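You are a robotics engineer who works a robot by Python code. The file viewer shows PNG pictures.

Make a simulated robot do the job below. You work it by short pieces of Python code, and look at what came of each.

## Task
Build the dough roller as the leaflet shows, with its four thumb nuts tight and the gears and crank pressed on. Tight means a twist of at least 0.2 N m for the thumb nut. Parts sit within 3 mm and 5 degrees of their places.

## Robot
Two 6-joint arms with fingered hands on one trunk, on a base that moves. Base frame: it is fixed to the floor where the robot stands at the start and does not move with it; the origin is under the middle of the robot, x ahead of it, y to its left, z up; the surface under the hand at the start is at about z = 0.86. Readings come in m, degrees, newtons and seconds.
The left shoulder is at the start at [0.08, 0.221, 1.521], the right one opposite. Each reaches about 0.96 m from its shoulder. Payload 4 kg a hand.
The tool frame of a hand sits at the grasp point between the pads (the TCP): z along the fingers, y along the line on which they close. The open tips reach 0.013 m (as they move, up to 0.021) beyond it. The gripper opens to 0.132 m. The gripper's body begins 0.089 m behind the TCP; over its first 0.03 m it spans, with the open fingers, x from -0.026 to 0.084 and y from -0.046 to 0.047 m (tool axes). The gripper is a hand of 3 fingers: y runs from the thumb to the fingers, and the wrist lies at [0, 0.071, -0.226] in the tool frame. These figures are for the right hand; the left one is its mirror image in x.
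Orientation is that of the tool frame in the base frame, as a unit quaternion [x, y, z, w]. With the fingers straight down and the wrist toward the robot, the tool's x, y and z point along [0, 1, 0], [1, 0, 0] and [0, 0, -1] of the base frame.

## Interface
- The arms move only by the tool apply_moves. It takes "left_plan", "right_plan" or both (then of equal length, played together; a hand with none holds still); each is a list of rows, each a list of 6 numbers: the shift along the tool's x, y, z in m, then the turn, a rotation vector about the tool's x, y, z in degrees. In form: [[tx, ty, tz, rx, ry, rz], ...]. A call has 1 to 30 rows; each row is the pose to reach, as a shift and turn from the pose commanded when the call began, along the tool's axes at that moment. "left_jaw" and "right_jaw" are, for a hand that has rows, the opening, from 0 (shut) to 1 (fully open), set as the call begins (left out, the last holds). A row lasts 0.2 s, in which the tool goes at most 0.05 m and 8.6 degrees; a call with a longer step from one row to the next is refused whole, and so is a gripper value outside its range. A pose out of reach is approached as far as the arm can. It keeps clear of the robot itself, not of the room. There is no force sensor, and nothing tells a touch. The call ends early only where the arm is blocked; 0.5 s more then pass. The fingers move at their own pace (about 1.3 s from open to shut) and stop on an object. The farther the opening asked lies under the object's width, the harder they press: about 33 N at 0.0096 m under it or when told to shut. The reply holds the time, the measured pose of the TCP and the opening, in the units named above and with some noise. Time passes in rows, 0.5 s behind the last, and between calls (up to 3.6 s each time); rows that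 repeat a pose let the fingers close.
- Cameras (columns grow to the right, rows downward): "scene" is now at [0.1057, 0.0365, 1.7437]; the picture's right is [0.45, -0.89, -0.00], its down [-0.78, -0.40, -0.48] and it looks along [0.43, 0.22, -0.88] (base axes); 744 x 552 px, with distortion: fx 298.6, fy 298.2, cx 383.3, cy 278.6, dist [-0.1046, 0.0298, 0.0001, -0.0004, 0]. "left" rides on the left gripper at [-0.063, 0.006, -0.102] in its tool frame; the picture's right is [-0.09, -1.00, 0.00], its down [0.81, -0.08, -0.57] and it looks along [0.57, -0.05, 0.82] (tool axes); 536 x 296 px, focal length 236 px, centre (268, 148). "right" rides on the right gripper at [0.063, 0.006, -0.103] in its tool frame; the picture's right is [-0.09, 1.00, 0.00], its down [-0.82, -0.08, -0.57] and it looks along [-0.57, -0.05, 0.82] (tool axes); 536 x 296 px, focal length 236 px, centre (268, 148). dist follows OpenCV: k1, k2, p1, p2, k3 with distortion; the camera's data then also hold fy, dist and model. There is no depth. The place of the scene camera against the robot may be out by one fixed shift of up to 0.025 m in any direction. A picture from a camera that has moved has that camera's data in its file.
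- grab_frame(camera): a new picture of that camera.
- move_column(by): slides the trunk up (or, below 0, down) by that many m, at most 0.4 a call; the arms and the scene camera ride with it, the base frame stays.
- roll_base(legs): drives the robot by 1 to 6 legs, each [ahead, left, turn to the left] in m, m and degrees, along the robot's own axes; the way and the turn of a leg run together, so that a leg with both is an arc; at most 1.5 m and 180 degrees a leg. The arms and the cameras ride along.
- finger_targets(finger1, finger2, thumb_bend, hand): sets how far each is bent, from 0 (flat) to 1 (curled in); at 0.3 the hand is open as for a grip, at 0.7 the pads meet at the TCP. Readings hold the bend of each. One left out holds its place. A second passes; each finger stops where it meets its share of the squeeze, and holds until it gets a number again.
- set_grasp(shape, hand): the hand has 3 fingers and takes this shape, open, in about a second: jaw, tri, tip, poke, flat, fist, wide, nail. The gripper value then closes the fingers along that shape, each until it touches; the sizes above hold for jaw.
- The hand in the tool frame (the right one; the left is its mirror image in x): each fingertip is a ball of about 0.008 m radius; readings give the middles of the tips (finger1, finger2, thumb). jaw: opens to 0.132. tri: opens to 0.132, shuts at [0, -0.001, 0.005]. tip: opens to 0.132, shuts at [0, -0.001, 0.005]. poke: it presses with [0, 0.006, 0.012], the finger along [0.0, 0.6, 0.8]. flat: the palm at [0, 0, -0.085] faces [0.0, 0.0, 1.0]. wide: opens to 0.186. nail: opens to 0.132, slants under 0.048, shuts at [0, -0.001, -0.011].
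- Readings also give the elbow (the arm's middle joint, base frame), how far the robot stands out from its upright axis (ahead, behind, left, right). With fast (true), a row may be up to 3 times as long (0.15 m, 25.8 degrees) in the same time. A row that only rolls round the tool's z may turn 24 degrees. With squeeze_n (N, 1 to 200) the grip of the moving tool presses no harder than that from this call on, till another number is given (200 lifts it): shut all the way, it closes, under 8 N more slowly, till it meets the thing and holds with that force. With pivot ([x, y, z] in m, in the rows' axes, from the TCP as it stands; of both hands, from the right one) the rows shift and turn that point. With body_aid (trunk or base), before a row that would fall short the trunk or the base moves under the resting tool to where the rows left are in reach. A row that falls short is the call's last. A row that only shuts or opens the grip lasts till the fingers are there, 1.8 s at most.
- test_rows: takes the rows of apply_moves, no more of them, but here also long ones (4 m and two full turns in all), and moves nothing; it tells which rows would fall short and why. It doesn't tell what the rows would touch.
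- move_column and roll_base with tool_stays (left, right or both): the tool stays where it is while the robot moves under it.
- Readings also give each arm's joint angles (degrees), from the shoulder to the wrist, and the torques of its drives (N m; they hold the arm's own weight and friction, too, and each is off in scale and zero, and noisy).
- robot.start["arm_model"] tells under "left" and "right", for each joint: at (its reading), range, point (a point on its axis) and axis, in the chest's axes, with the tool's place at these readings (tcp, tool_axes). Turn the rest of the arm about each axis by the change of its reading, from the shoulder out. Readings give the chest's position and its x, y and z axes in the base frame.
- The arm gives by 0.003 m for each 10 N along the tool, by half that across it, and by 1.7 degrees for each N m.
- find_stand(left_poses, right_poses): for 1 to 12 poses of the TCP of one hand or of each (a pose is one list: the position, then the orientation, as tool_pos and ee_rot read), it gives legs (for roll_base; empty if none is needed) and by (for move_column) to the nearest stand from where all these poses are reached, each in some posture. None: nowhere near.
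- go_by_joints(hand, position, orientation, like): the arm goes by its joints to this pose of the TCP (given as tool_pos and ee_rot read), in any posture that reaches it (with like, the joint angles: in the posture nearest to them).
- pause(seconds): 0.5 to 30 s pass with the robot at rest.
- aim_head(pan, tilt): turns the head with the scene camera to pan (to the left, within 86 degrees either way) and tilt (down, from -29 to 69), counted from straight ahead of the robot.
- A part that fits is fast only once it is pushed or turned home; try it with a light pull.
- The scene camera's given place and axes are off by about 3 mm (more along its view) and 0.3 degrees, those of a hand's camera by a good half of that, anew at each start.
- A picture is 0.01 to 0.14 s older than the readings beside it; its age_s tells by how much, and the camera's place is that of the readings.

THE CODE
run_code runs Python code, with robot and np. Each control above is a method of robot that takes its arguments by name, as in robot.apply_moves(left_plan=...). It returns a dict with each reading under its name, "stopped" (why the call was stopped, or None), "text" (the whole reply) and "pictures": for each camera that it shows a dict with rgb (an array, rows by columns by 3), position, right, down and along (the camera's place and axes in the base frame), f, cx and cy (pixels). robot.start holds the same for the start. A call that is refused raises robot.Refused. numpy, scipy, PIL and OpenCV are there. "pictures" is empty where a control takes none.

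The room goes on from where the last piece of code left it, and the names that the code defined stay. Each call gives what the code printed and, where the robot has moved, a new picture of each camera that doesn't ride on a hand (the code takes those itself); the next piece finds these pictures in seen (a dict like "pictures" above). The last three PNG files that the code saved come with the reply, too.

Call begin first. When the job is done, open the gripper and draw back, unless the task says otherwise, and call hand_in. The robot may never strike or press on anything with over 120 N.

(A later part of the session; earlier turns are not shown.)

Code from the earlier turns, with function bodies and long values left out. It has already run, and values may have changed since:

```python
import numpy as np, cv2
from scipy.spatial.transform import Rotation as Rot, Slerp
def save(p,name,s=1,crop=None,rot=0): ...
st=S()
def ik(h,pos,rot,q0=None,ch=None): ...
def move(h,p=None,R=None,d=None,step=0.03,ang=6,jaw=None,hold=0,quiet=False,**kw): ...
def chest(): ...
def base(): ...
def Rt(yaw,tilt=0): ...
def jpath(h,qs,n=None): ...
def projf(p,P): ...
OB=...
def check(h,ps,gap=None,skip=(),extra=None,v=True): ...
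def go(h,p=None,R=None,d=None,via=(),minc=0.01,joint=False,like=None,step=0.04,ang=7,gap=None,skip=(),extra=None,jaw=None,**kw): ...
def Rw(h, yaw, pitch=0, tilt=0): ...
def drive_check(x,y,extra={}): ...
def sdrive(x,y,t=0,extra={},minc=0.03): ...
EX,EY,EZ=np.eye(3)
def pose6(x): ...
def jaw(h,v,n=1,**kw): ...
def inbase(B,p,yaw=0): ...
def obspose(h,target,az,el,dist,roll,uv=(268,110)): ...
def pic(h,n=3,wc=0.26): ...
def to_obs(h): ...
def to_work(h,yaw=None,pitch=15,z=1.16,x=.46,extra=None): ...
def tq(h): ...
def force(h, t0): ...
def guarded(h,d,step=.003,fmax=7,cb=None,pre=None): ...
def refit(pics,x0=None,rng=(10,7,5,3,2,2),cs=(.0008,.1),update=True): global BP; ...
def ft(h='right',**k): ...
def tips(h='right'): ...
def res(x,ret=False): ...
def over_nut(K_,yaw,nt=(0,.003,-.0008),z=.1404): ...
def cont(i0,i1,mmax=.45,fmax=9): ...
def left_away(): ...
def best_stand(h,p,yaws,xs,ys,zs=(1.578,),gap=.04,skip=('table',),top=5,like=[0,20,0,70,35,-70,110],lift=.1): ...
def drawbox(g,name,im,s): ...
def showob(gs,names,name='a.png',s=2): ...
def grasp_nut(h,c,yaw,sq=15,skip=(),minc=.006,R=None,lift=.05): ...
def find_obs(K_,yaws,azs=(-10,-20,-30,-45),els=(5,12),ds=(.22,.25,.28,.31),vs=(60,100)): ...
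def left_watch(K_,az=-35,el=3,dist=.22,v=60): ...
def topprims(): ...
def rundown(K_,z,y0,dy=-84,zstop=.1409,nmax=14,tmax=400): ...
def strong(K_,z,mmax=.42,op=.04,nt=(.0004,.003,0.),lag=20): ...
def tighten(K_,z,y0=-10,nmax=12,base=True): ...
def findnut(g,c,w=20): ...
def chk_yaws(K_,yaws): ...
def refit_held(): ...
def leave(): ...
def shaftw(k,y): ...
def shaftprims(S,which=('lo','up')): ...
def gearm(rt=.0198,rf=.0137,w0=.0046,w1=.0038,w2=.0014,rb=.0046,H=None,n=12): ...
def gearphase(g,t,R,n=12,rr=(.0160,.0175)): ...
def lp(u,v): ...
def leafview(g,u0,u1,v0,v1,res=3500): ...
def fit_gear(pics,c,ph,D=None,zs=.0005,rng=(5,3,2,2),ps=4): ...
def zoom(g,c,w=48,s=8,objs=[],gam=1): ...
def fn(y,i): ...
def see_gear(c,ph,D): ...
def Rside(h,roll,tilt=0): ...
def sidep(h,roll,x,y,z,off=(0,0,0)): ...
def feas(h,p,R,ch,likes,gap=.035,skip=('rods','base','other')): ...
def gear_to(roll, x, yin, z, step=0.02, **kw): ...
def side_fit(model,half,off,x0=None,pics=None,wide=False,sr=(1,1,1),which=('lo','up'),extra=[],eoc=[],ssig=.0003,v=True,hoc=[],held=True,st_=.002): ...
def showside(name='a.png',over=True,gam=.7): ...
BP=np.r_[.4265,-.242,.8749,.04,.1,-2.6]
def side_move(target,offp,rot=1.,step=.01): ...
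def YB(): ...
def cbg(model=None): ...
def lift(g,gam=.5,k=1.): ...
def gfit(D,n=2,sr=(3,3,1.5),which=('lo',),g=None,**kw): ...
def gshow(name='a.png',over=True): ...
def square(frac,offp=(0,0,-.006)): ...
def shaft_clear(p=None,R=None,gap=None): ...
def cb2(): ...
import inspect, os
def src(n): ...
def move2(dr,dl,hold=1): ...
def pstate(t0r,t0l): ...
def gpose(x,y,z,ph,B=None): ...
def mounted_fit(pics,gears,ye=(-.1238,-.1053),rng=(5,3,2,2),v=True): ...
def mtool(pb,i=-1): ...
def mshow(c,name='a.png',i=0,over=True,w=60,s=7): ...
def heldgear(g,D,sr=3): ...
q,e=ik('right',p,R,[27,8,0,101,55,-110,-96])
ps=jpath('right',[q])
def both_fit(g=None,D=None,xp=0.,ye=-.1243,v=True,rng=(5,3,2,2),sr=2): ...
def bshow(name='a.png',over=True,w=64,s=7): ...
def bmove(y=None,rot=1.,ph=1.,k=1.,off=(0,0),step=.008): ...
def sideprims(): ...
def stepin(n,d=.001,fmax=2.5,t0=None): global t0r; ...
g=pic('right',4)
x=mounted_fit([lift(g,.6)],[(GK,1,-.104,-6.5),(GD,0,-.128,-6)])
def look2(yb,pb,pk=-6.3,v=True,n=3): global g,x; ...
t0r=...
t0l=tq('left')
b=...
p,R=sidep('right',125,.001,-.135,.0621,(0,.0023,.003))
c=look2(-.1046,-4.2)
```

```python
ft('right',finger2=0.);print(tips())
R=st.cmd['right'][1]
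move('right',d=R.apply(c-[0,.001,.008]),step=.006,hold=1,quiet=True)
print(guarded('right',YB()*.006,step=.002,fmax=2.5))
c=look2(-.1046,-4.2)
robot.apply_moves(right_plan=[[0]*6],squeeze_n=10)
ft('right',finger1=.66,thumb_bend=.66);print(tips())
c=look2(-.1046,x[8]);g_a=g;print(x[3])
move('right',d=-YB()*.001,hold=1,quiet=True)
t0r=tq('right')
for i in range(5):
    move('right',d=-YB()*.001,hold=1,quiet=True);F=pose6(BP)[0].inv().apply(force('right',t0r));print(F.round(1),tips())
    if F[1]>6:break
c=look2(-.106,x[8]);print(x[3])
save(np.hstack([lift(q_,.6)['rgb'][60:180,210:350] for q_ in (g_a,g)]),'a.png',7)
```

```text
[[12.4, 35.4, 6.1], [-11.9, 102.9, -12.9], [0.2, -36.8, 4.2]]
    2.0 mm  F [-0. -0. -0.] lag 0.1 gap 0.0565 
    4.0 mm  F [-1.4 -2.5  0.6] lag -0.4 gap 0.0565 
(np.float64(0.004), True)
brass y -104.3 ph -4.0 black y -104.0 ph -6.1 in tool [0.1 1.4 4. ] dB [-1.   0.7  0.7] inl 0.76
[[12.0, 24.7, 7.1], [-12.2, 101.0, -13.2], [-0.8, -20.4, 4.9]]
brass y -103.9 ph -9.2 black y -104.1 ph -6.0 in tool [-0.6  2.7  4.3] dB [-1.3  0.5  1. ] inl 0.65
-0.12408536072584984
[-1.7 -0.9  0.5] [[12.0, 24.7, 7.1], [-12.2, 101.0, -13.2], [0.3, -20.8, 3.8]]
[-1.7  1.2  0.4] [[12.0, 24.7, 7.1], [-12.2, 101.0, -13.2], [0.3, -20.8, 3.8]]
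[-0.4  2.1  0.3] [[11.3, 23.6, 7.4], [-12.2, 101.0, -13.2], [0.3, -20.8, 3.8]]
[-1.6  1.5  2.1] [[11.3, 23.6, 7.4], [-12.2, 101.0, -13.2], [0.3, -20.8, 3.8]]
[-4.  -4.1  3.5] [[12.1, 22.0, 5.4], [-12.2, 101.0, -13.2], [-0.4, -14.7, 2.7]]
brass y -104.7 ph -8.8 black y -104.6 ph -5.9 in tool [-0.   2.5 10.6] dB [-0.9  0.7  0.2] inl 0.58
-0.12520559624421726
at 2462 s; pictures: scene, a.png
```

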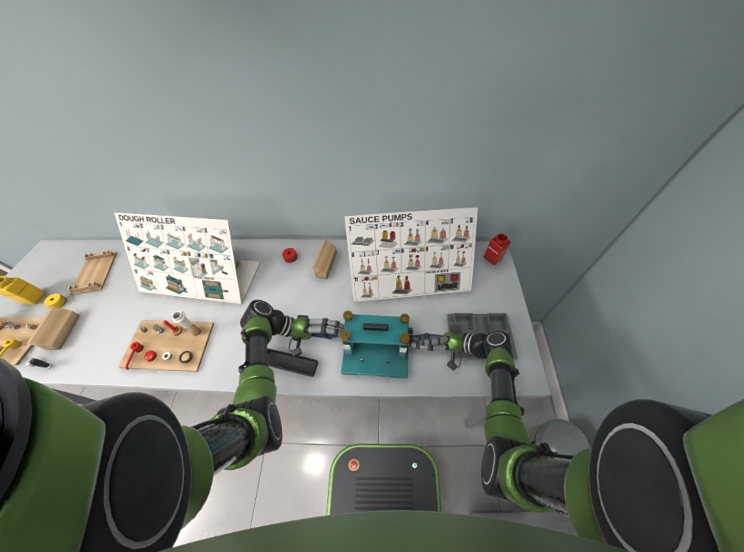

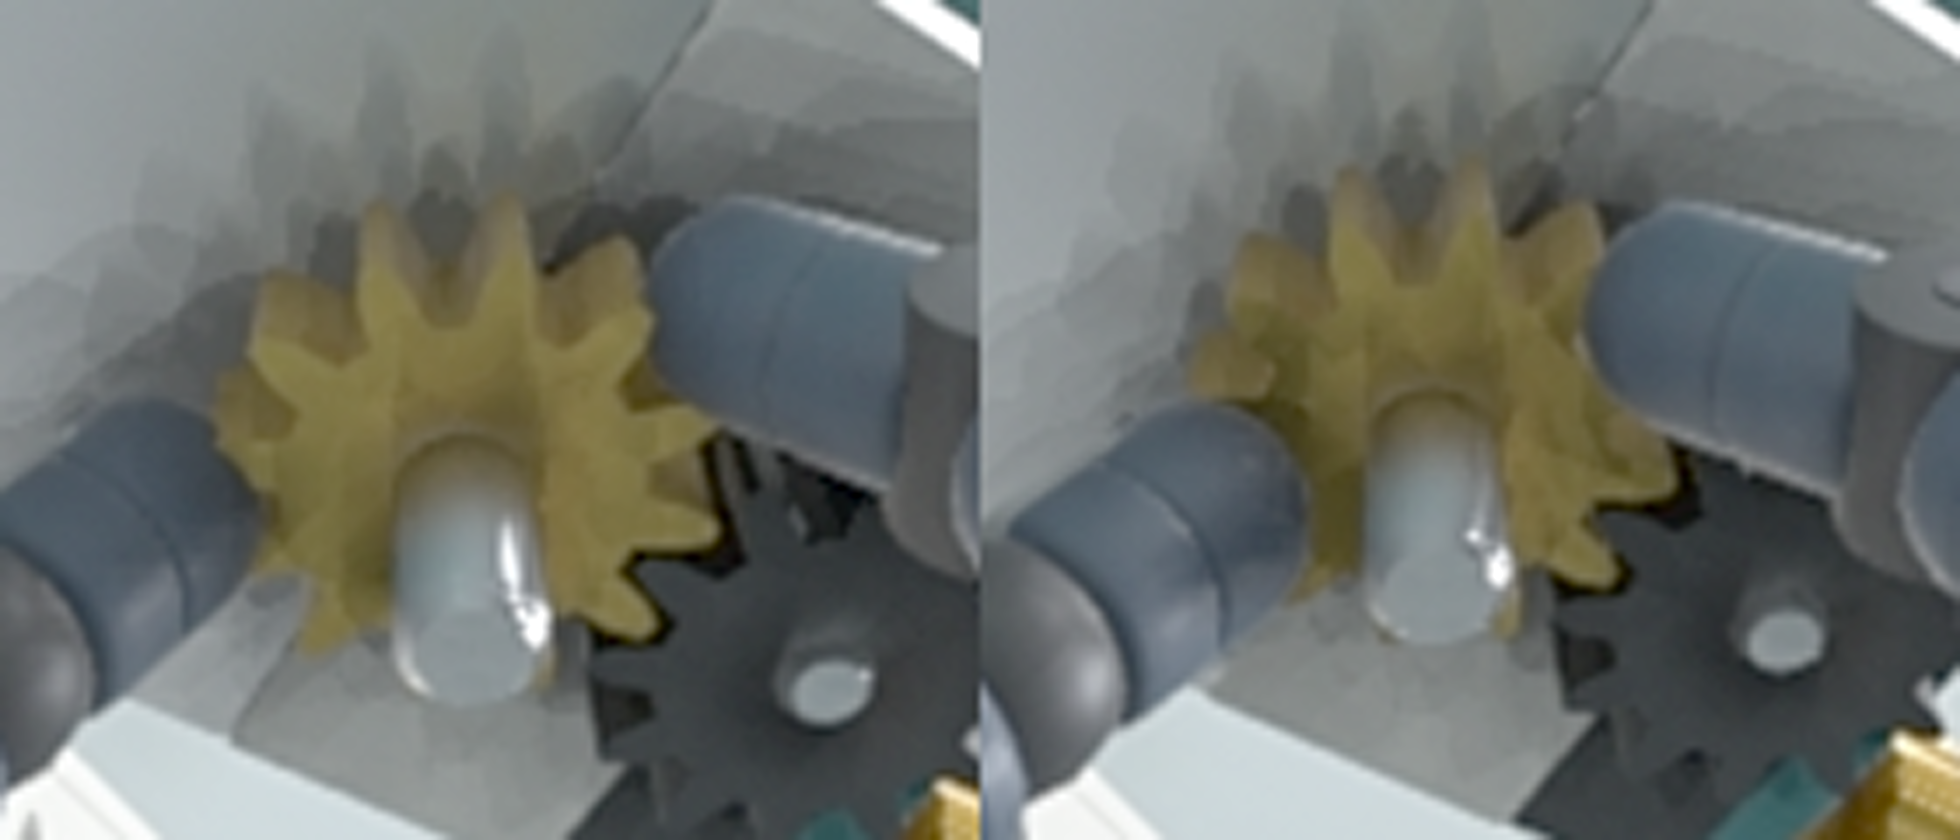

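```python
ft('right',finger1=.56,thumb_bend=.56)
c=look2(-.1046,x[8])
R=st.cmd['right'][1]
move('right',d=R.apply(c-[0,.001,.005]),step=.004,hold=1,quiet=True)
print(guarded('right',YB()*.004,step=.001,fmax=3.5))
c=look2(-.1046,x[8])
ft('right',finger1=.66,thumb_bend=.66);print(tips())
c=look2(-.1046,x[8]);ims=[g];print(x[3])
t0r=tq('right')
for i in range(4):
    move('right',d=-YB()*.001,hold=1,quiet=True);F=pose6(BP)[0].inv().apply(force('right',t0r));print(F.round(1),tips(),end=' ')
    c=look2(x[7],x[8]);ims.append(g);print('   protrusion %.1f'%((x[7]-x[3])*1e3))
    if F[1]>6:break
save(np.hstack([lift(q_,.6)['rgb'][70:180,225:335] for q_ in (ims[0],ims[2],ims[-1])]),'a.png',6)
```

```text
brass y -103.8 ph -6.0 black y -104.5 ph -5.8 in tool [-0.   1.7 10.9] dB [-0.9  0.9  0.2] inl 0.70
    1.0 mm  F [-0. -0. -0.] lag -0.1 gap 0.0493 
    2.0 mm  F [ 0.1  0.2 -0.5] lag -0.5 gap 0.0493 
    3.0 mm  F [ 0.2 -0.2 -0.3] lag 0.4 gap 0.0493 
    4.0 mm  F [-0.3 -1.3 -0.1] lag 0.9 gap 0.0496 
(np.float64(0.004), False)
brass y -104.2 ph -4.1 black y -104.0 ph -5.9 in tool [0.4 0.7 0.7] dB [-1.7  0.9  0.7] inl 0.72
[[12.6, 24.9, 6.9], [-12.4, 101.9, -12.6], [-0.3, -21.3, 5.2]]
brass y -105.8 ph -7.9 black y -103.8 ph -4.0 in tool [-2.6  2.8  4.6] dB [ 2.1  4.5 -0.6] inl 0.61
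-0.12548471533354935
[-1.9  5.5  3.8] [[12.6, 24.9, 6.9], [-12.4, 101.9, -12.6], [0.6, -23.1, 5.2]] brass y -103.4 ph -11.4 black y -102.6 ph -4.2 in tool [-1.4  2.4  3.5] dB [-1.6  1.   0.8] inl 0.68
   protrusion 20.5
[-2.7  6.1  4.1] [[12.6, 24.9, 6.9], [-12.4, 101.9, -12.6], [-0.9, -24.4, 5.8]] brass y -103.3 ph -11.6 black y -102.8 ph -5.1 in tool [-1.6  2.2  3.9] dB [-1.8  0.8  1. ] inl 0.64
   protrusion 20.8
at 2470 s; pictures: scene, a.png
```

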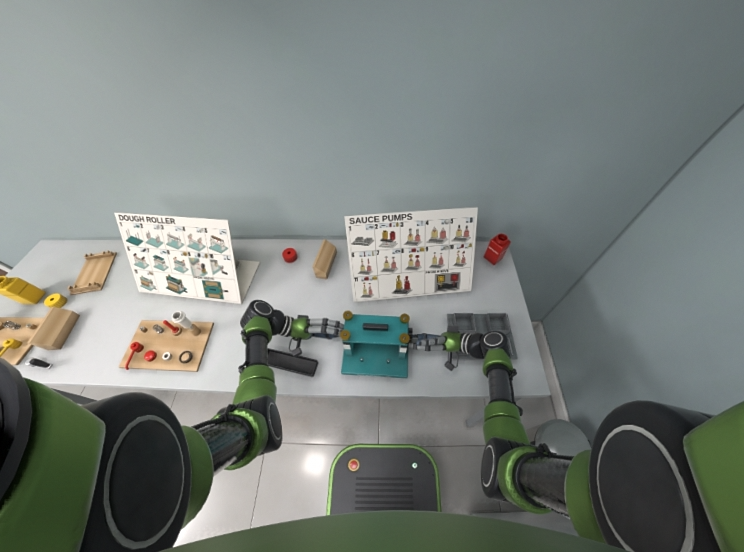

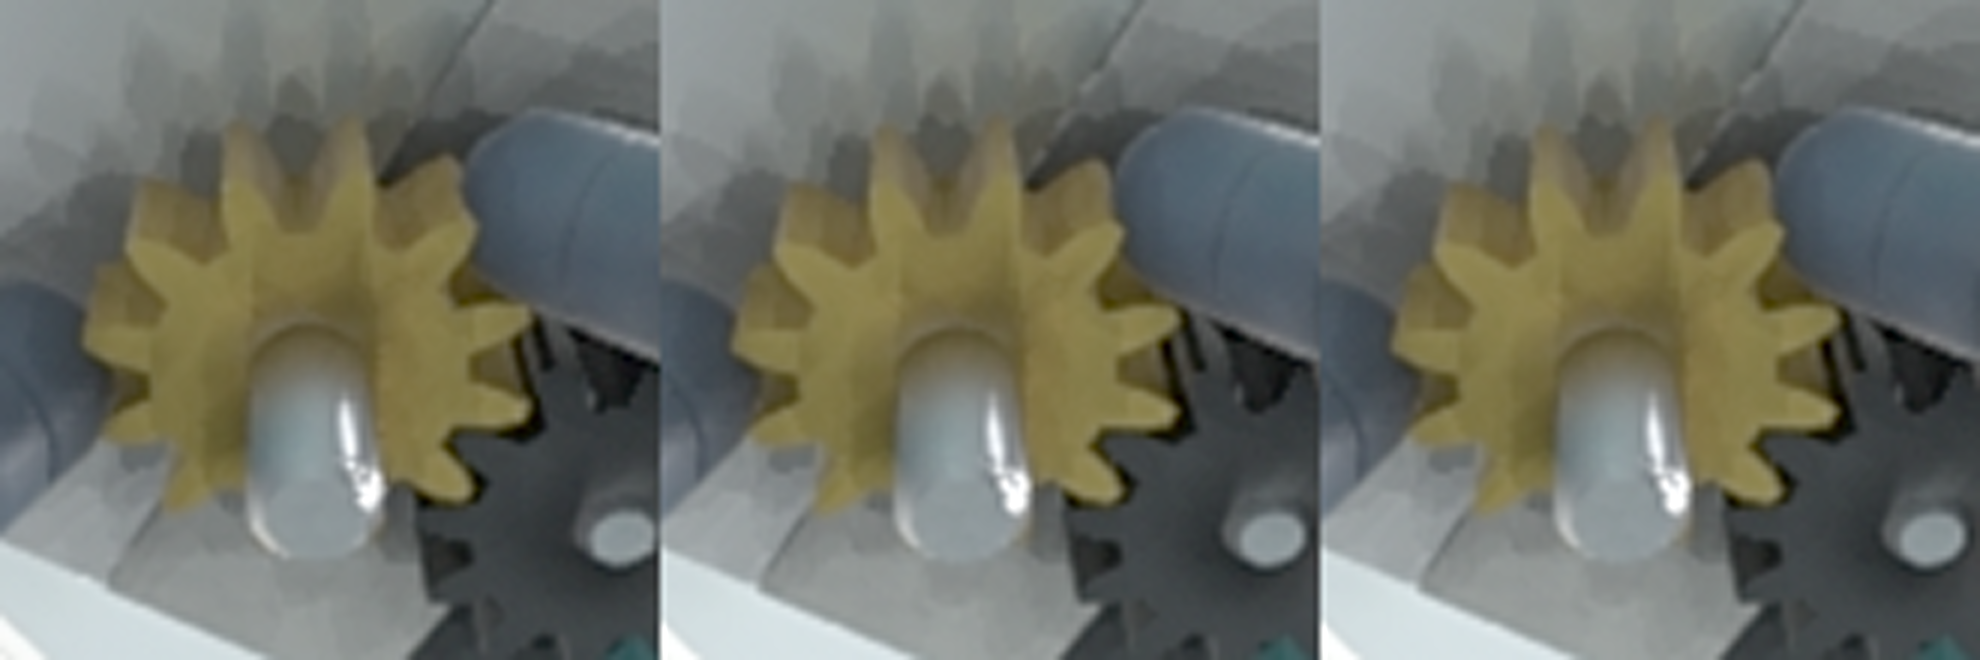

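```python
t0r=tq('right');ims=[g]
for i in range(4):
    move('right',d=-YB()*.001,hold=1,quiet=True);F=pose6(BP)[0].inv().apply(force('right',t0r));print(F.round(1),tips(),end=' ')
    c=look2(x[7],x[8]);ims.append(g);print('   protrusion %.1f'%((x[7]-x[3])*1e3))
    if F[1]>6:break
save(np.hstack([lift(q_,.6)['rgb'][70:180,225:335] for q_ in (ims[0],ims[2],ims[-1])]),'a.png',6)
```

```text
[-2.   2.4 -0.6] [[12.6, 24.9, 6.9], [-12.4, 101.9, -12.6], [-0.9, -24.4, 5.8]] brass y -104.2 ph -11.5 black y -103.0 ph -4.2 in tool [-1.1  2.1  3.2] dB [-1.3  0.7  0.6] inl 0.63
   protrusion 20.5
[-0.4  6.6 -2.3] [[12.6, 24.9, 6.9], [-12.4, 101.9, -12.6], [-0.9, -24.4, 5.8]] brass y -104.4 ph -11.6 black y -103.2 ph -4.3 in tool [-0.9  1.8  3. ] dB [-1.8  0.2  0.9] inl 0.69
   protrusion 20.3
at 2471 s; pictures: scene, a.png
```

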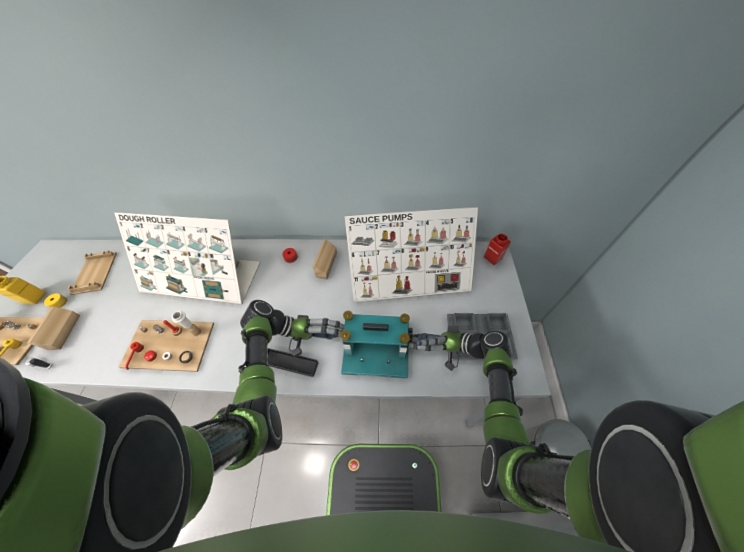

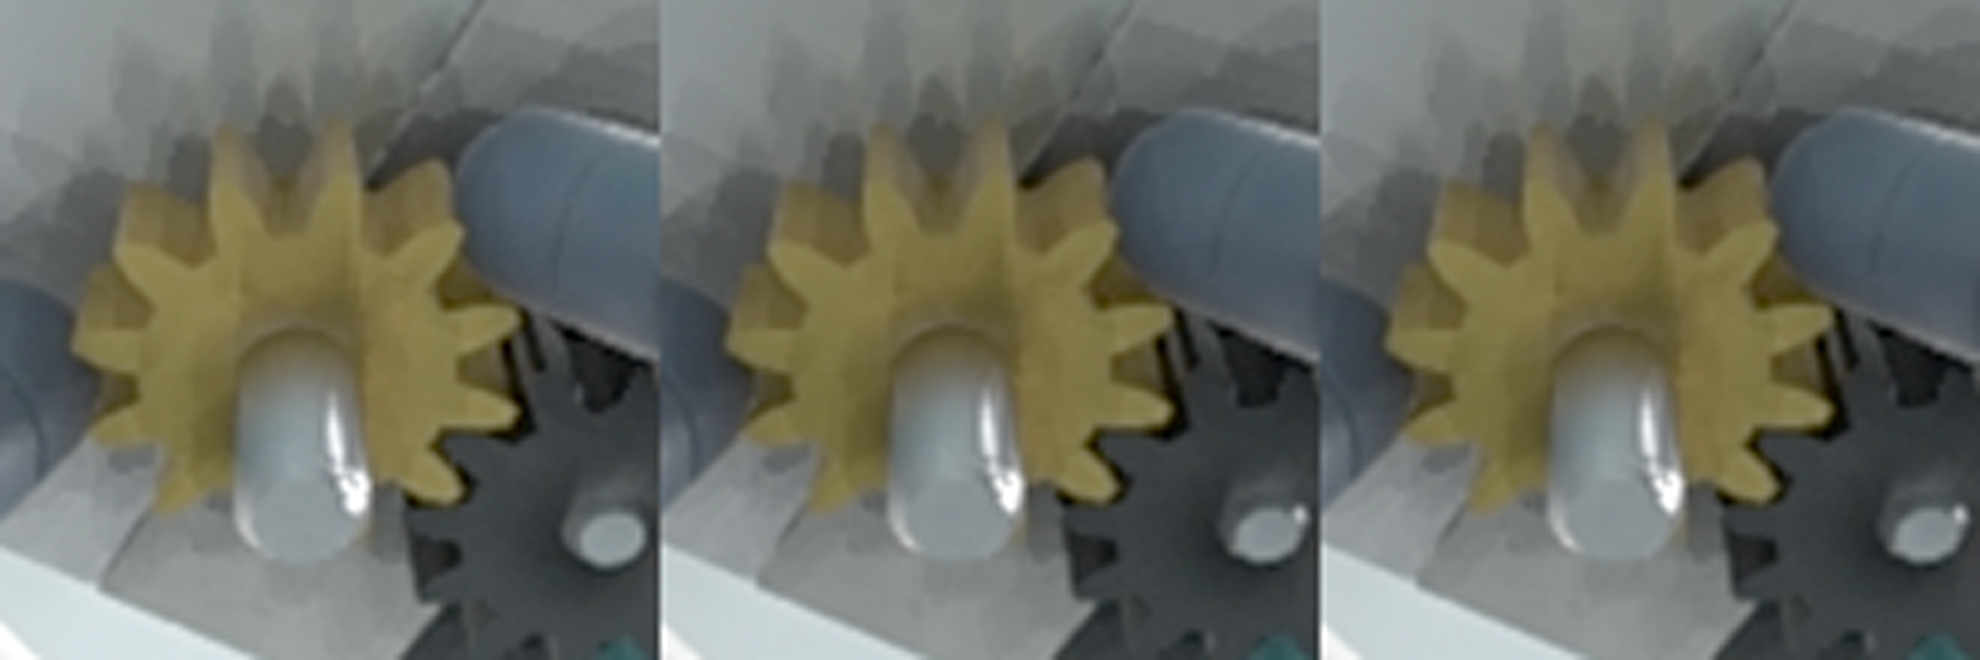

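```python
move('right',d=YB()*.002,hold=1,quiet=True)
ft('right',finger1=.55,thumb_bend=.55)
move('right',d=-YB()*.03,step=.01,hold=1,quiet=True)
move('left',d=YB()*.04,step=.01,hold=1,jaw=.04)
p,R=sidep('right',100,0,-.165,.085)
go('right',p,R,skip=('rods','shaft'),jaw=.6,gap=.08,minc=.005)
move('right',hold=2,quiet=True)
c=look2(-.1046,-11.5,-4.3,n=5);save(lift(g,.7),'a.png',3)
gl=pic('left',4);refit([g,gl])
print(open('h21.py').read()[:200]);print(src('drive_check'));print(src('drive'))
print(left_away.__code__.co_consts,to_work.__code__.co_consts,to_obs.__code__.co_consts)
```

```text
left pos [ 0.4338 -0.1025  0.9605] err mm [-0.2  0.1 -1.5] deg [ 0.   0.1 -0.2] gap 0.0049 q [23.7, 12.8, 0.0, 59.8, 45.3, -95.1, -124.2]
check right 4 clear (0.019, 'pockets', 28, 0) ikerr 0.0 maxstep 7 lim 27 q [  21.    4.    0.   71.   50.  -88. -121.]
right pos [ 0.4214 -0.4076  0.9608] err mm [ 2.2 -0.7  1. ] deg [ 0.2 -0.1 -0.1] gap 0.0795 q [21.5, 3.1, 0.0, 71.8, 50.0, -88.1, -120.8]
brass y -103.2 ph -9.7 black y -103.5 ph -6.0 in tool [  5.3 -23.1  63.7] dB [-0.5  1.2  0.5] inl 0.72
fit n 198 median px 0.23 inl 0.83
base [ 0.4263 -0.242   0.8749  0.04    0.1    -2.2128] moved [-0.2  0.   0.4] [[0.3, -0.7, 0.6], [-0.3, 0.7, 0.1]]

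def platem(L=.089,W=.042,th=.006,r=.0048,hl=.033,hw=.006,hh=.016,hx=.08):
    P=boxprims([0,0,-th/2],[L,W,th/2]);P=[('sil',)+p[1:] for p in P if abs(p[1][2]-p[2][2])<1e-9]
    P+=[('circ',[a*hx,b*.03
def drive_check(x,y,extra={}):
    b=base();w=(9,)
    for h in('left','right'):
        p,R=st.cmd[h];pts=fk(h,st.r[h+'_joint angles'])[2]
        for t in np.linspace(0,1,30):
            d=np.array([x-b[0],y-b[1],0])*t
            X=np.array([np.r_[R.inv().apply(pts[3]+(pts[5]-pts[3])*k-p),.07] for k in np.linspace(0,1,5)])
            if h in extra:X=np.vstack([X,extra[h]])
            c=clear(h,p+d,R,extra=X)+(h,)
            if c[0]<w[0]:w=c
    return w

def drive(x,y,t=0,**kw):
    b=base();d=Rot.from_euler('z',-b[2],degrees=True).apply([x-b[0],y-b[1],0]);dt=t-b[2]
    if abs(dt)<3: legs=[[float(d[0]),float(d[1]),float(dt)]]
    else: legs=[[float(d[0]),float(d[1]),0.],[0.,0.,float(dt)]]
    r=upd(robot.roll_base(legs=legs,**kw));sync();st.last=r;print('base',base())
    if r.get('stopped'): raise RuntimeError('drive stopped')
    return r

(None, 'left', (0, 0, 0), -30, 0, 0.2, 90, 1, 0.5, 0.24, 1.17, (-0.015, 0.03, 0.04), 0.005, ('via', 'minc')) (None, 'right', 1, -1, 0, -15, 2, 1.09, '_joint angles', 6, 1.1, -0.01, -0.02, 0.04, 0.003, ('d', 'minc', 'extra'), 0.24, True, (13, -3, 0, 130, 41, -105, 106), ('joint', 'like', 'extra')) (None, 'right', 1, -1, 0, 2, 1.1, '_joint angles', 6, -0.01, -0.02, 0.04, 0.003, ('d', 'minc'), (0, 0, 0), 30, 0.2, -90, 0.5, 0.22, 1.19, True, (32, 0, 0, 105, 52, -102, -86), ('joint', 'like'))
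at 2477 s; pictures: scene, a.png
```

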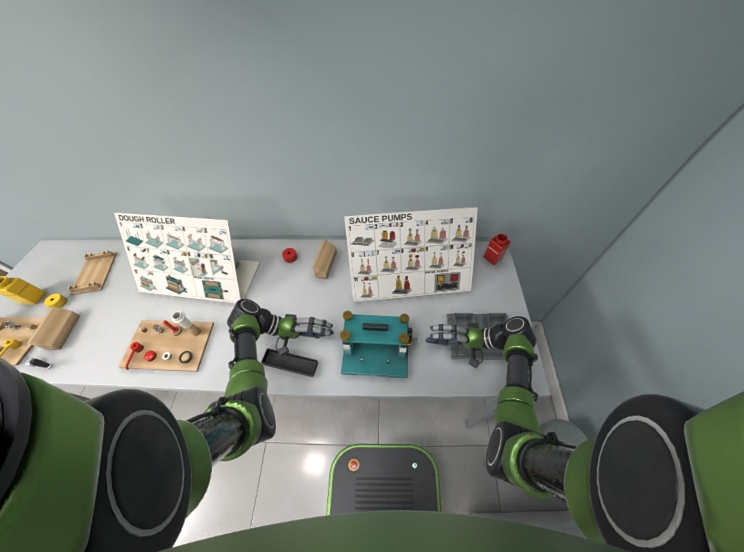

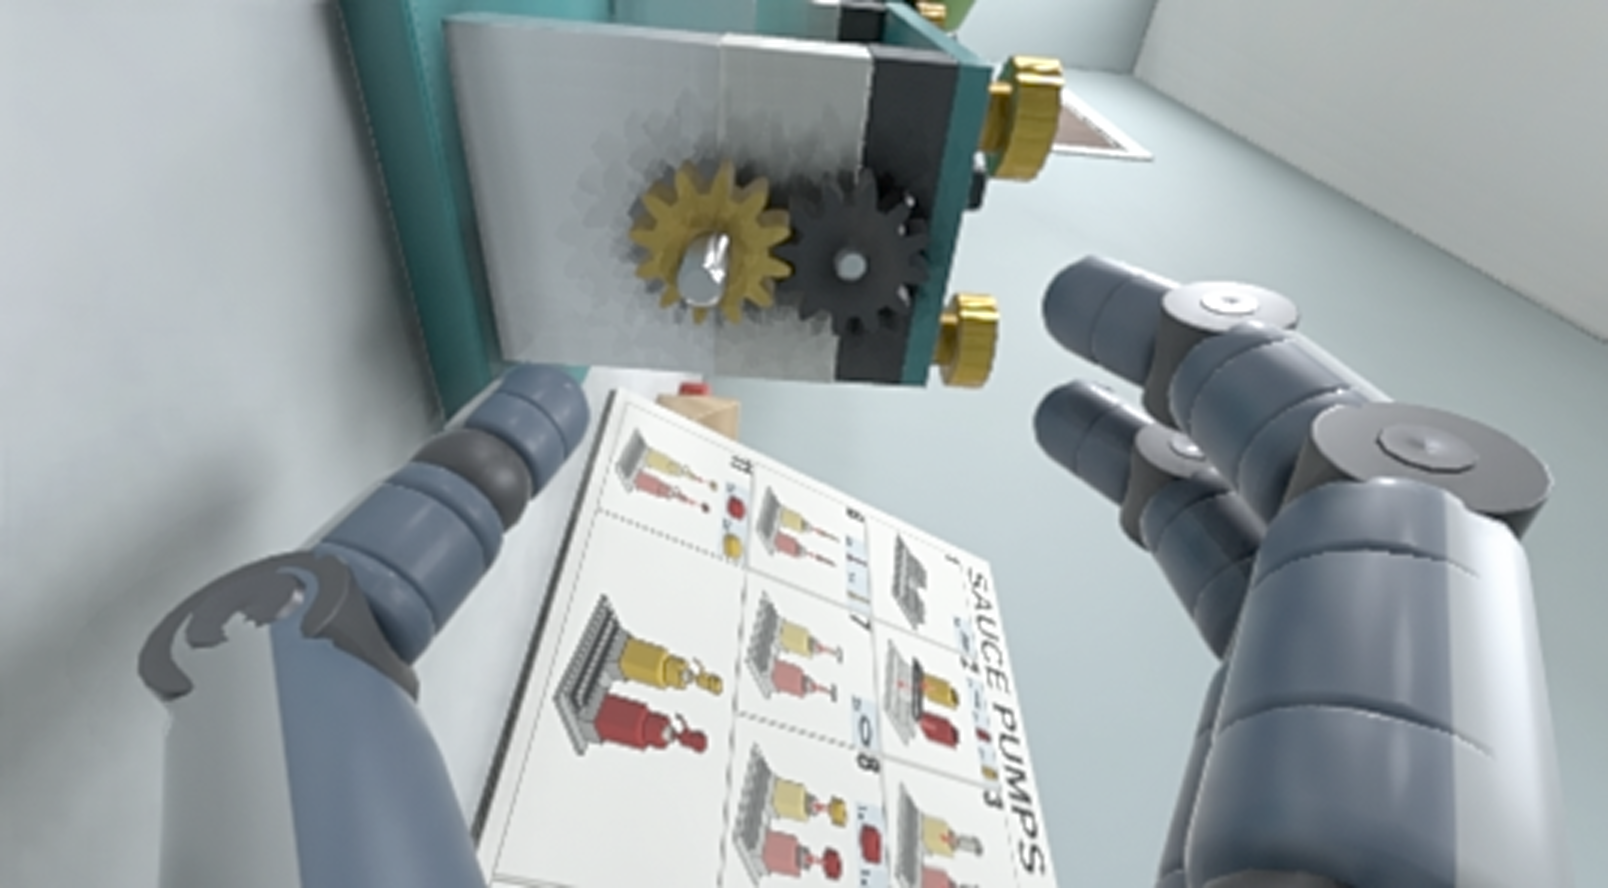

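```python
p,R=st.cmd['left'];go('left',p+[0,.03,.10],R)
left_away()
p,R=sidep('right',100,0.02,-.21,.22);go('right',p,R)
b=base();pt=np.array([b[0]+.50,b[1]-.22,1.17]);Rt=Rw('right',-15)
q,e=ik('right',pt,Rt,[13,-3,0,130,41,-105,106]);print(q.round(0),e)
ps=jpath('right',[q]);print(check('right',ps,None,(),None),np.min([a[0][2] for a in ps]))
for k in ('leaf1','ramp1','ramp2','crank','crank2','yboard','ybottle','ycap','ypump','rboard','rpump','cradle','rcap'):print(k,OB[k][0].round(3),np.round(OB[k][1],3),OB[k][2].as_euler('xyz',degrees=True).round(0))
print(src('Rw'))
```

```text
check left 3 clear (0.036, 'rods', 9, 0) ikerr 0.0 maxstep 7 lim 5 q [  27.   11.    0.   79.   47. -110. -114.]
left pos [ 0.4347 -0.0742  1.0611] err mm [ 0.7 -1.6 -0.9] deg [ 0.2  0.1 -0.1] gap 0.0048 q [27.1, 10.4, 0.0, 80.6, 47.1, -110.2, -113.1]
check left 6 clear (0.087, 'rods', 18, 0) ikerr 9.4 maxstep 7 lim 0 q [  35.    3.    0.  107.   53. -107.  -84.]
Traceback (most recent call last):
  File "code231", line 2, in <module>
    left_away()
    ~~~~~~~~~^^
  File "code145", line 4, in left_away
    go('left',[b_[0]+0.50,b_[1]+0.24,1.17],R,via=[(st.cmd['left'][0]+[-.015,.03,.04],st.cmd['left'][1])],minc=.005)
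    ~~^^^^^^^^^^^^^^^^^^^^^^^^^^^^^^^^^^^^^^^^^^^^^^^^^^^^^^^^^^^^^^^^^^^^^^^^^^^^^^^^^^^^^^^^^^^^^^^^^^^^^^^^^^^^^
AssertionError: unsafe path
at 2478 s; pictures: scene
```

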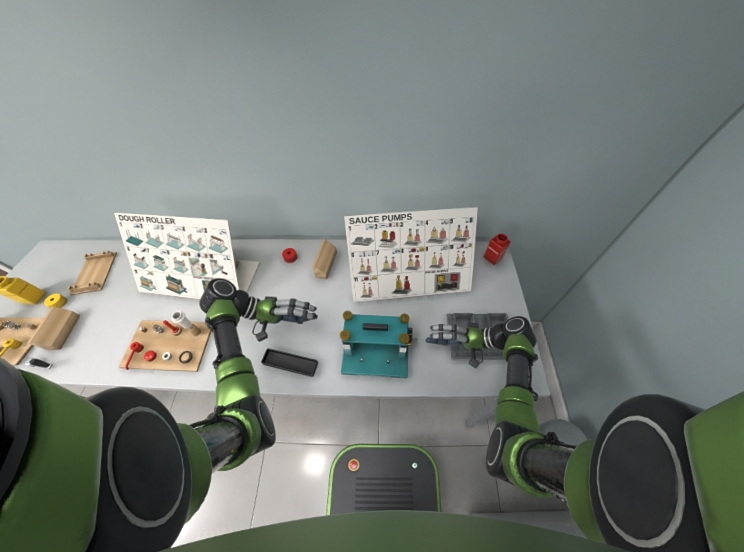

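```python
b=base();RL=obspose(np.zeros(3),-30,0,.2,90,1)[1] if False else None
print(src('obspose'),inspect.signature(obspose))
import dis
print([ (i.opname,i.argrepr) for i in dis.get_instructions(left_away)][:22])
```

```text
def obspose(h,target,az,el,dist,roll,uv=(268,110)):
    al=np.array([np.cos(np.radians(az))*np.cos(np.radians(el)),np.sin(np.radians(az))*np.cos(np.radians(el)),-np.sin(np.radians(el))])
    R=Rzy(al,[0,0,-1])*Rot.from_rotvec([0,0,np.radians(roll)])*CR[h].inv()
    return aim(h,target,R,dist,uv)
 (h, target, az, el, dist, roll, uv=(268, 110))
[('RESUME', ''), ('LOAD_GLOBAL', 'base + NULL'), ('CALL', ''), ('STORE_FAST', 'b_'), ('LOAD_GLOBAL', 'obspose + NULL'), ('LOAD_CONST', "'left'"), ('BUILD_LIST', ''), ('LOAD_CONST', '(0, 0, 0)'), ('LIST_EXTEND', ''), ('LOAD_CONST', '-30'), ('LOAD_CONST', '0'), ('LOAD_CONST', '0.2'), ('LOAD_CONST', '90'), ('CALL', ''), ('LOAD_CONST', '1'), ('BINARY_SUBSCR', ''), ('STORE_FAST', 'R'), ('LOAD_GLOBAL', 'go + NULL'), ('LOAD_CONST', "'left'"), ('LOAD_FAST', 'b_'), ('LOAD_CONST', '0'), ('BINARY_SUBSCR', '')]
at 2478 s; pictures: none, as the robot has not moved
```

```python
RL=obspose('left',[0,0,0],-30,0,.2,90)[1]
def left_travel():
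    b=base();go('left',[b[0]+.5,b[1]+.24,1.17],RL)
left_travel()
p,R=sidep('right',100,0.02,-.21,.22);go('right',p,R)
b=base();pt=np.array([b[0]+.50,b[1]-.22,1.17]);Rt=Rw('right',-15)
q,e=ik('right',pt,Rt,[13,-3,0,130,41,-105,106]);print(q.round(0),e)
ps=jpath('right',[q]);print(check('right',ps,None,(),None),np.min([a[0][2] for a in ps]))
for k in ('leaf1','ramp1','ramp2','crank','crank2','yboard','ybottle','ycap','ypump','rboard','rpump','cradle','rcap'):print(k,OB[k][0].round(3),np.round(OB[k][1],3),OB[k][2].as_euler('xyz',degrees=True).round(0))
print(src('Rw'))
```

```text
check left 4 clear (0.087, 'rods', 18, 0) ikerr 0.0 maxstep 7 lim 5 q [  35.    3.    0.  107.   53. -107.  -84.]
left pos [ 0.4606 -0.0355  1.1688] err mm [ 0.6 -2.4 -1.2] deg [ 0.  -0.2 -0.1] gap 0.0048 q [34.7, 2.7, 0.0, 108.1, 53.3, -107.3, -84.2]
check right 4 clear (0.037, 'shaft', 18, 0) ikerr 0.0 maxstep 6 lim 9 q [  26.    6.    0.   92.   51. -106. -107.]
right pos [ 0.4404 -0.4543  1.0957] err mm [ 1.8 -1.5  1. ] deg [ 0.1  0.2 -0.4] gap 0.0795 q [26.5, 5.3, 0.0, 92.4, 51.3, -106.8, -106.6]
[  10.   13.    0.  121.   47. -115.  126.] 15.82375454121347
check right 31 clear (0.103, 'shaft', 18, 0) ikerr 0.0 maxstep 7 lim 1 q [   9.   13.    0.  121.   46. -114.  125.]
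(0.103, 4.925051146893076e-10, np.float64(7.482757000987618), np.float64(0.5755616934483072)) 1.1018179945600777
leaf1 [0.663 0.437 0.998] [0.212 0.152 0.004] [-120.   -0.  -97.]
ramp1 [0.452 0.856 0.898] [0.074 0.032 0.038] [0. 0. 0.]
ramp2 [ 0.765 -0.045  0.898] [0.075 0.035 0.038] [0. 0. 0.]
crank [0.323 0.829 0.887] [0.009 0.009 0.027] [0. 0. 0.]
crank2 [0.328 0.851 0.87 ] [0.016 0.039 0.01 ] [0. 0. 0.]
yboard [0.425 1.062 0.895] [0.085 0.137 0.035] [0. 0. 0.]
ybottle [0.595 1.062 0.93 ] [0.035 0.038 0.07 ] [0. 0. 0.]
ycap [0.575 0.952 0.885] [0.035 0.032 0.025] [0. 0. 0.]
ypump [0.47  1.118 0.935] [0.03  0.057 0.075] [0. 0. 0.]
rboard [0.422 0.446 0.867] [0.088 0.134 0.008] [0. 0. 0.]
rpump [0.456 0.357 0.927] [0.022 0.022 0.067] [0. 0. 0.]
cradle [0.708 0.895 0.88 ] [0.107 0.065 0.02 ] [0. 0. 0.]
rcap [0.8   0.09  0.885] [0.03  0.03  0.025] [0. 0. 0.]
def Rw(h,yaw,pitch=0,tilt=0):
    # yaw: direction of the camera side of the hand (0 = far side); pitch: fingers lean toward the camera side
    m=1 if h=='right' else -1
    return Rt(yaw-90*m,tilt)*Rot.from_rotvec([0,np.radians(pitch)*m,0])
at 2481 s; pictures: scene
```

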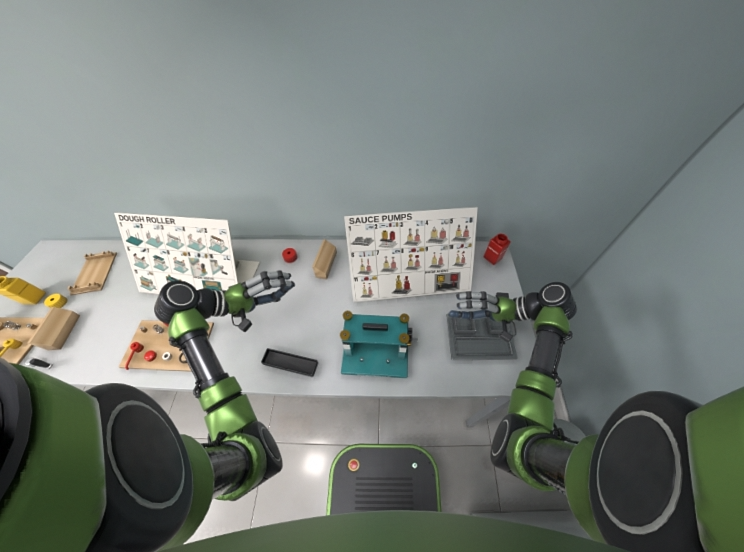

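```python
pt=np.array([b[0]+.49,b[1]-.24,1.11]);Rt0=Rw('right',-15)
import types
if not callable(Rt):
    exec(src('Rt'))
Rt0=Rw('right',-15)
q,e=ik('right',pt,Rt0,[13,-3,0,130,41,-105,106]);print(q.round(0),e)
go('right',pt,Rt0,joint=True,like=q)
print(drive_check(-.12,.2))
```

```text
Traceback (most recent call last):
  File "code234", line 1, in <module>
    pt=np.array([b[0]+.49,b[1]-.24,1.11]);Rt0=Rw('right',-15)
                                              ~~^^^^^^^^^^^^^
TypeError: 'scipy.spatial.transform._rotation.Rotation' object is not callable
at 2481 s; pictures: none, as the robot has not moved
```

```python
import re
names=set()
for i in range(1,46): names|=set(re.findall(r'^def (\w+)\(',open(f'h{i}.py').read(),re.M))
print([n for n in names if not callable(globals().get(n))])
print(src('Rt'));exec(src('Rt'))
pt=np.array([b[0]+.49,b[1]-.24,1.11]);R0_=Rw('right',-15)
q,e=ik('right',pt,R0_,[13,-3,0,130,41,-105,106]);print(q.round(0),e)
go('right',pt,R0_,joint=True,like=q)
print(drive_check(-.12,.2))
```

```text
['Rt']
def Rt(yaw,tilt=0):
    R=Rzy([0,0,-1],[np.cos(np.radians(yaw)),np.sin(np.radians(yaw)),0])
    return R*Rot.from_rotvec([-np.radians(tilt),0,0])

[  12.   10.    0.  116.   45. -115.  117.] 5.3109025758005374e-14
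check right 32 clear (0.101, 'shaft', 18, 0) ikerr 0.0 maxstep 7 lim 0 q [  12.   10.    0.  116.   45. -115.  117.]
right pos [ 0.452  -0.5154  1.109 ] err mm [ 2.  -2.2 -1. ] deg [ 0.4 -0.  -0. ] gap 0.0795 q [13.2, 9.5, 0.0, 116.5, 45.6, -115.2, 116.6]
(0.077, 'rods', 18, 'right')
at 2489 s; pictures: scene
```

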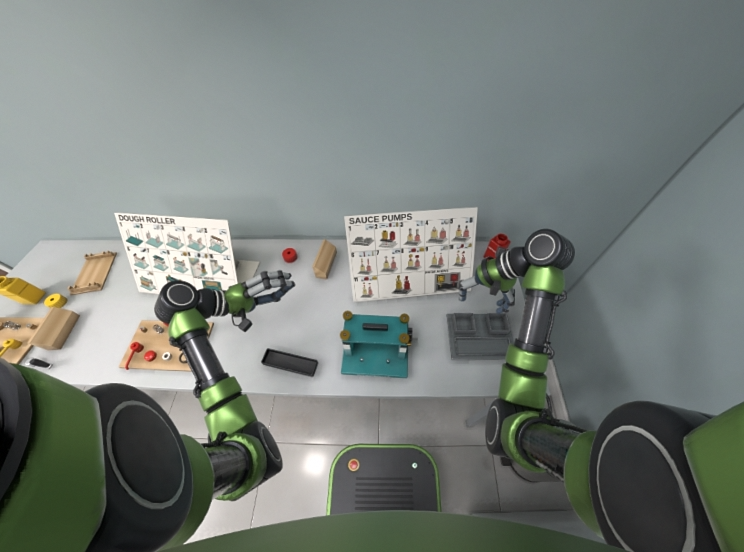

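```python
sdrive(-.06,.12)
cL,hL,RLf=OB['leaf1']
print(RLf.as_matrix().round(2))
def leafpt(u,v): # u to the right, v down
    return cL+RLf.apply([u,v,0])
for u,v in ((.14,.05),(-.10,.09)):
    t=leafpt(u,v);print(t)
    for az in (-30,-20,-10):
        p,R=obspose('left',t,az,25,.19,90,uv=(268,80))
        print(az,feas('left',p,R,chest(),[st.r['left_joint angles']],gap=.13,skip=('other',)))
```

```text
drive clear (0.077, 'rods', 18, 'right')
base [-0.0618  0.1127  0.3   ]
[[-0.11 -0.5   0.86]
 [-0.99  0.05 -0.1 ]
 [ 0.   -0.86 -0.5 ]]
[0.6225 0.3006 0.9549]
-30 (29, [22, 33, 0, 45, 30, -86, -89], (0.003, 'rpump2', 29))
-20 (28, [22, 23, 0, 62, 31, -86, -77], (-0.001, 'rpump2', 28))
-10 (31, [21, 15, 0, 73, 30, -84, -65], (-0.028, 'rpump2', 28))
[0.6298 0.5412 0.9196]
-30 None
-20 None
-10 None
at 2492 s; pictures: scene
```

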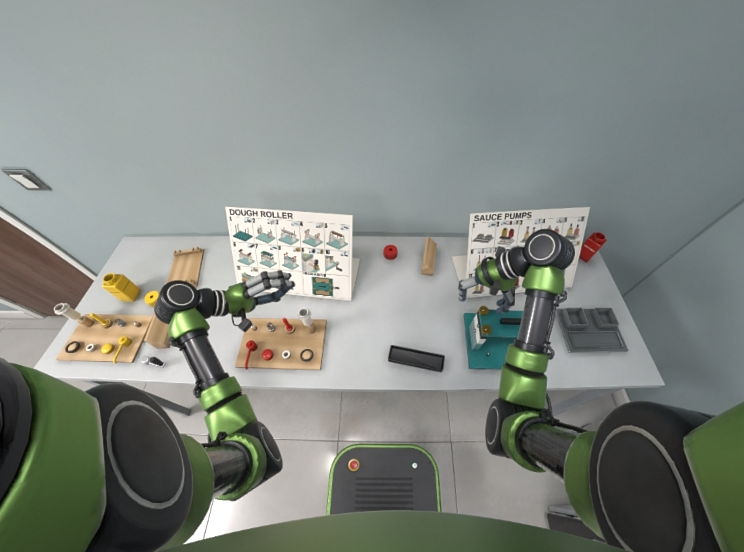

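```python
def findview(h,t,azs,els,dist,rolls,uv=(268,80),ch=None,gap=.10,like=None):
    out=[]
    for az in azs:
        for el in els:
            for ro in rolls:
                p,R=obspose(h,t,az,el,dist,ro,uv=uv)
                f=feas(h,p,R,ch or chest(),[like or st.r[h+'_joint angles']],gap=gap,skip=('other',))
                if f and f[0]>4 and f[1][1]>-18: out.append((f[2][0],az,el,ro,f))
    out.sort(key=lambda a:-a[0])
    for o in out[:8]:print(o)
    return out
o=findview('left',leafpt(.13,.06),(-45,-30,-15),(35,45,55),.19,(60,90,120))
```

```text
(0.034, -15, 35, 120, (21, [13, 23, 0, 75, 4, -93, -76], (0.034, 'leaf1', 9)))
(0.02, -30, 35, 90, (23, [21, 36, 0, 43, 22, -91, -83], (0.02, 'leaf1', 9)))
(0.02, -15, 45, 120, (14, [10, 31, 0, 66, -1, -100, -74], (0.02, 'leaf1', 9)))
(0.018, -30, 45, 120, (20, [10, 38, 0, 53, -2, -95, -89], (0.018, 'leaf1', 9)))
(0.017, -30, 35, 120, (25, [13, 31, 0, 63, 5, -90, -92], (0.017, 'leaf1', 18)))
(0.016, -15, 45, 90, (13, [18, 28, 0, 61, 20, -101, -59], (0.016, 'rpump2', 28)))
(0.009, -30, 45, 90, (18, [18, 42, 0, 38, 16, -96, -76], (0.009, 'leaf1', 9)))
(0.008, -30, 45, 60, (17, [24, 39, 0, 30, 34, -97, -63], (0.008, 'rpump2', 28)))
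at 2492 s; pictures: none, as the robot has not moved
```

```python
p,R=obspose('left',leafpt(.13,.06),-15,35,.19,120,uv=(268,80))
go('left',p,R,via=[(p+[-.04,0,.07],R)],jaw=.75,gap=.1,minc=.02)
move('left',hold=3,quiet=True)
def rectify(g,u0,u1,v0,v1,s=5000):
    U,V=np.meshgrid(np.arange(u0,u1,1/s),np.arange(v0,v1,1/s));W=cL+RLf.apply(np.c_[U.ravel(),V.ravel(),0*U.ravel()])
    uv=projf(g,W).astype(np.float32).reshape(*U.shape,2);return cv2.remap(g['rgb'],uv[...,0],uv[...,1],cv2.INTER_CUBIC)
gL1=pic('left',8);save(rectify(gL1,0,.22,-.04,.16,6500),'a.png')
```

```text
check left 10 clear (0.028, 'rpump2', 18, 5) ikerr 0.0 maxstep 7 lim 8 q [ 13.  23.   0.  75.   4. -93. -76.]
left pos [0.5916 0.3585 1.001 ] err mm [-0.2 -1.   0.2] deg [ 0.   0.2 -0. ] gap 0.0996 q [12.5, 22.3, 0.0, 76.7, 3.9, -93.9, -76.0]
at 2496 s; pictures: scene, a.png
```

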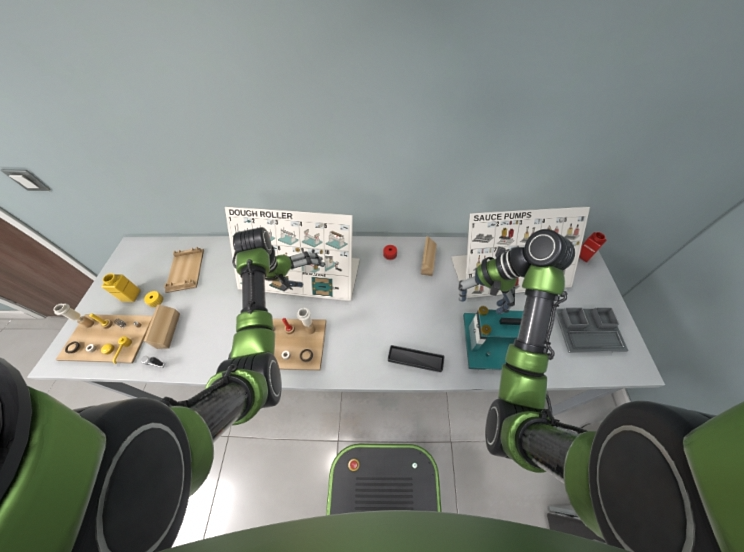

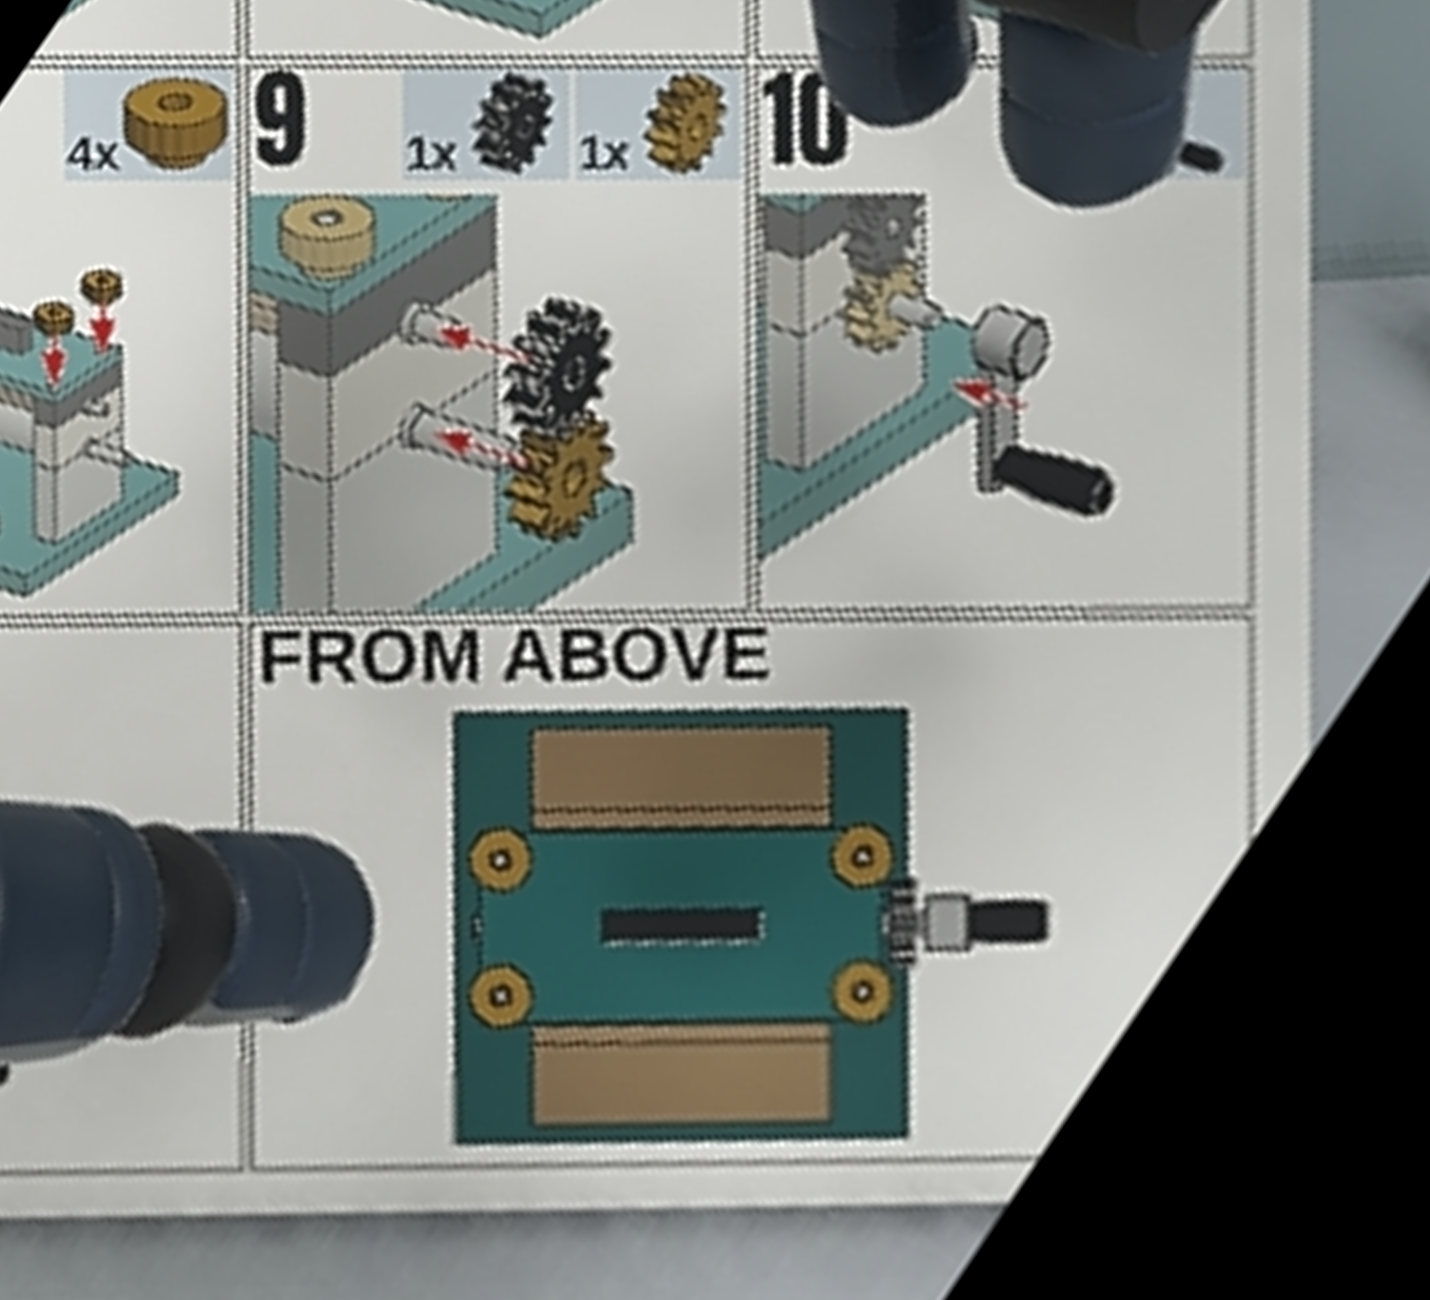

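```python
p,R=st.cmd['left'];b=base()
go('left',[b[0]+.5,b[1]+.24,1.17],RL,via=[(p+[-.04,0,.07],R)],gap=.1,minc=.02)
sdrive(-.06,.36)
p,R=obspose('left',leafpt(-.11,.10),-15,35,.19,120,uv=(268,80))
print(feas('left',p,R,chest(),[st.r['left_joint angles']],gap=.1,skip=('other',)))
go('left',p,R,via=[(p+[-.04,0,.09],R)],gap=.1,minc=.02)
move('left',hold=1,quiet=True)
gL2=pic('left',8);save(rectify(gL2,-.215,.04,.03,.16,7000),'a.png')
```

```text
check left 10 clear (0.028, 'rpump2', 18, 3) ikerr 0.0 maxstep 7 lim 8 q [  34.    3.    0.  108.   53. -107.  -84.]
left pos [0.4364 0.3511 1.1699] err mm [-1.8 -1.6 -0.1] deg [ 0.1 -0.1 -0.3] gap 0.0996 q [34.6, 2.1, 0.0, 108.8, 53.3, -107.3, -84.0]
drive clear (0.076, 'rods', 9, 'right')
base [-0.0555  0.3564  0.1   ]
(27, [13, 24, 0, 68, 4, -87, -76], (0.034, 'leaf1', 9))
check left 10 clear (0.034, 'leaf1', 9, 9) ikerr 0.0 maxstep 9 lim 8 q [ 13.  24.   0.  68.   4. -87. -76.]
left pos [0.6025 0.5995 0.965 ] err mm [ 3.3 -0.6 -0.5] deg [ 0.  -0.1  0. ] gap 0.0996 q [12.6, 23.3, 0.0, 69.2, 4.0, -87.2, -76.1]
at 2505 s; pictures: scene, a.png
```

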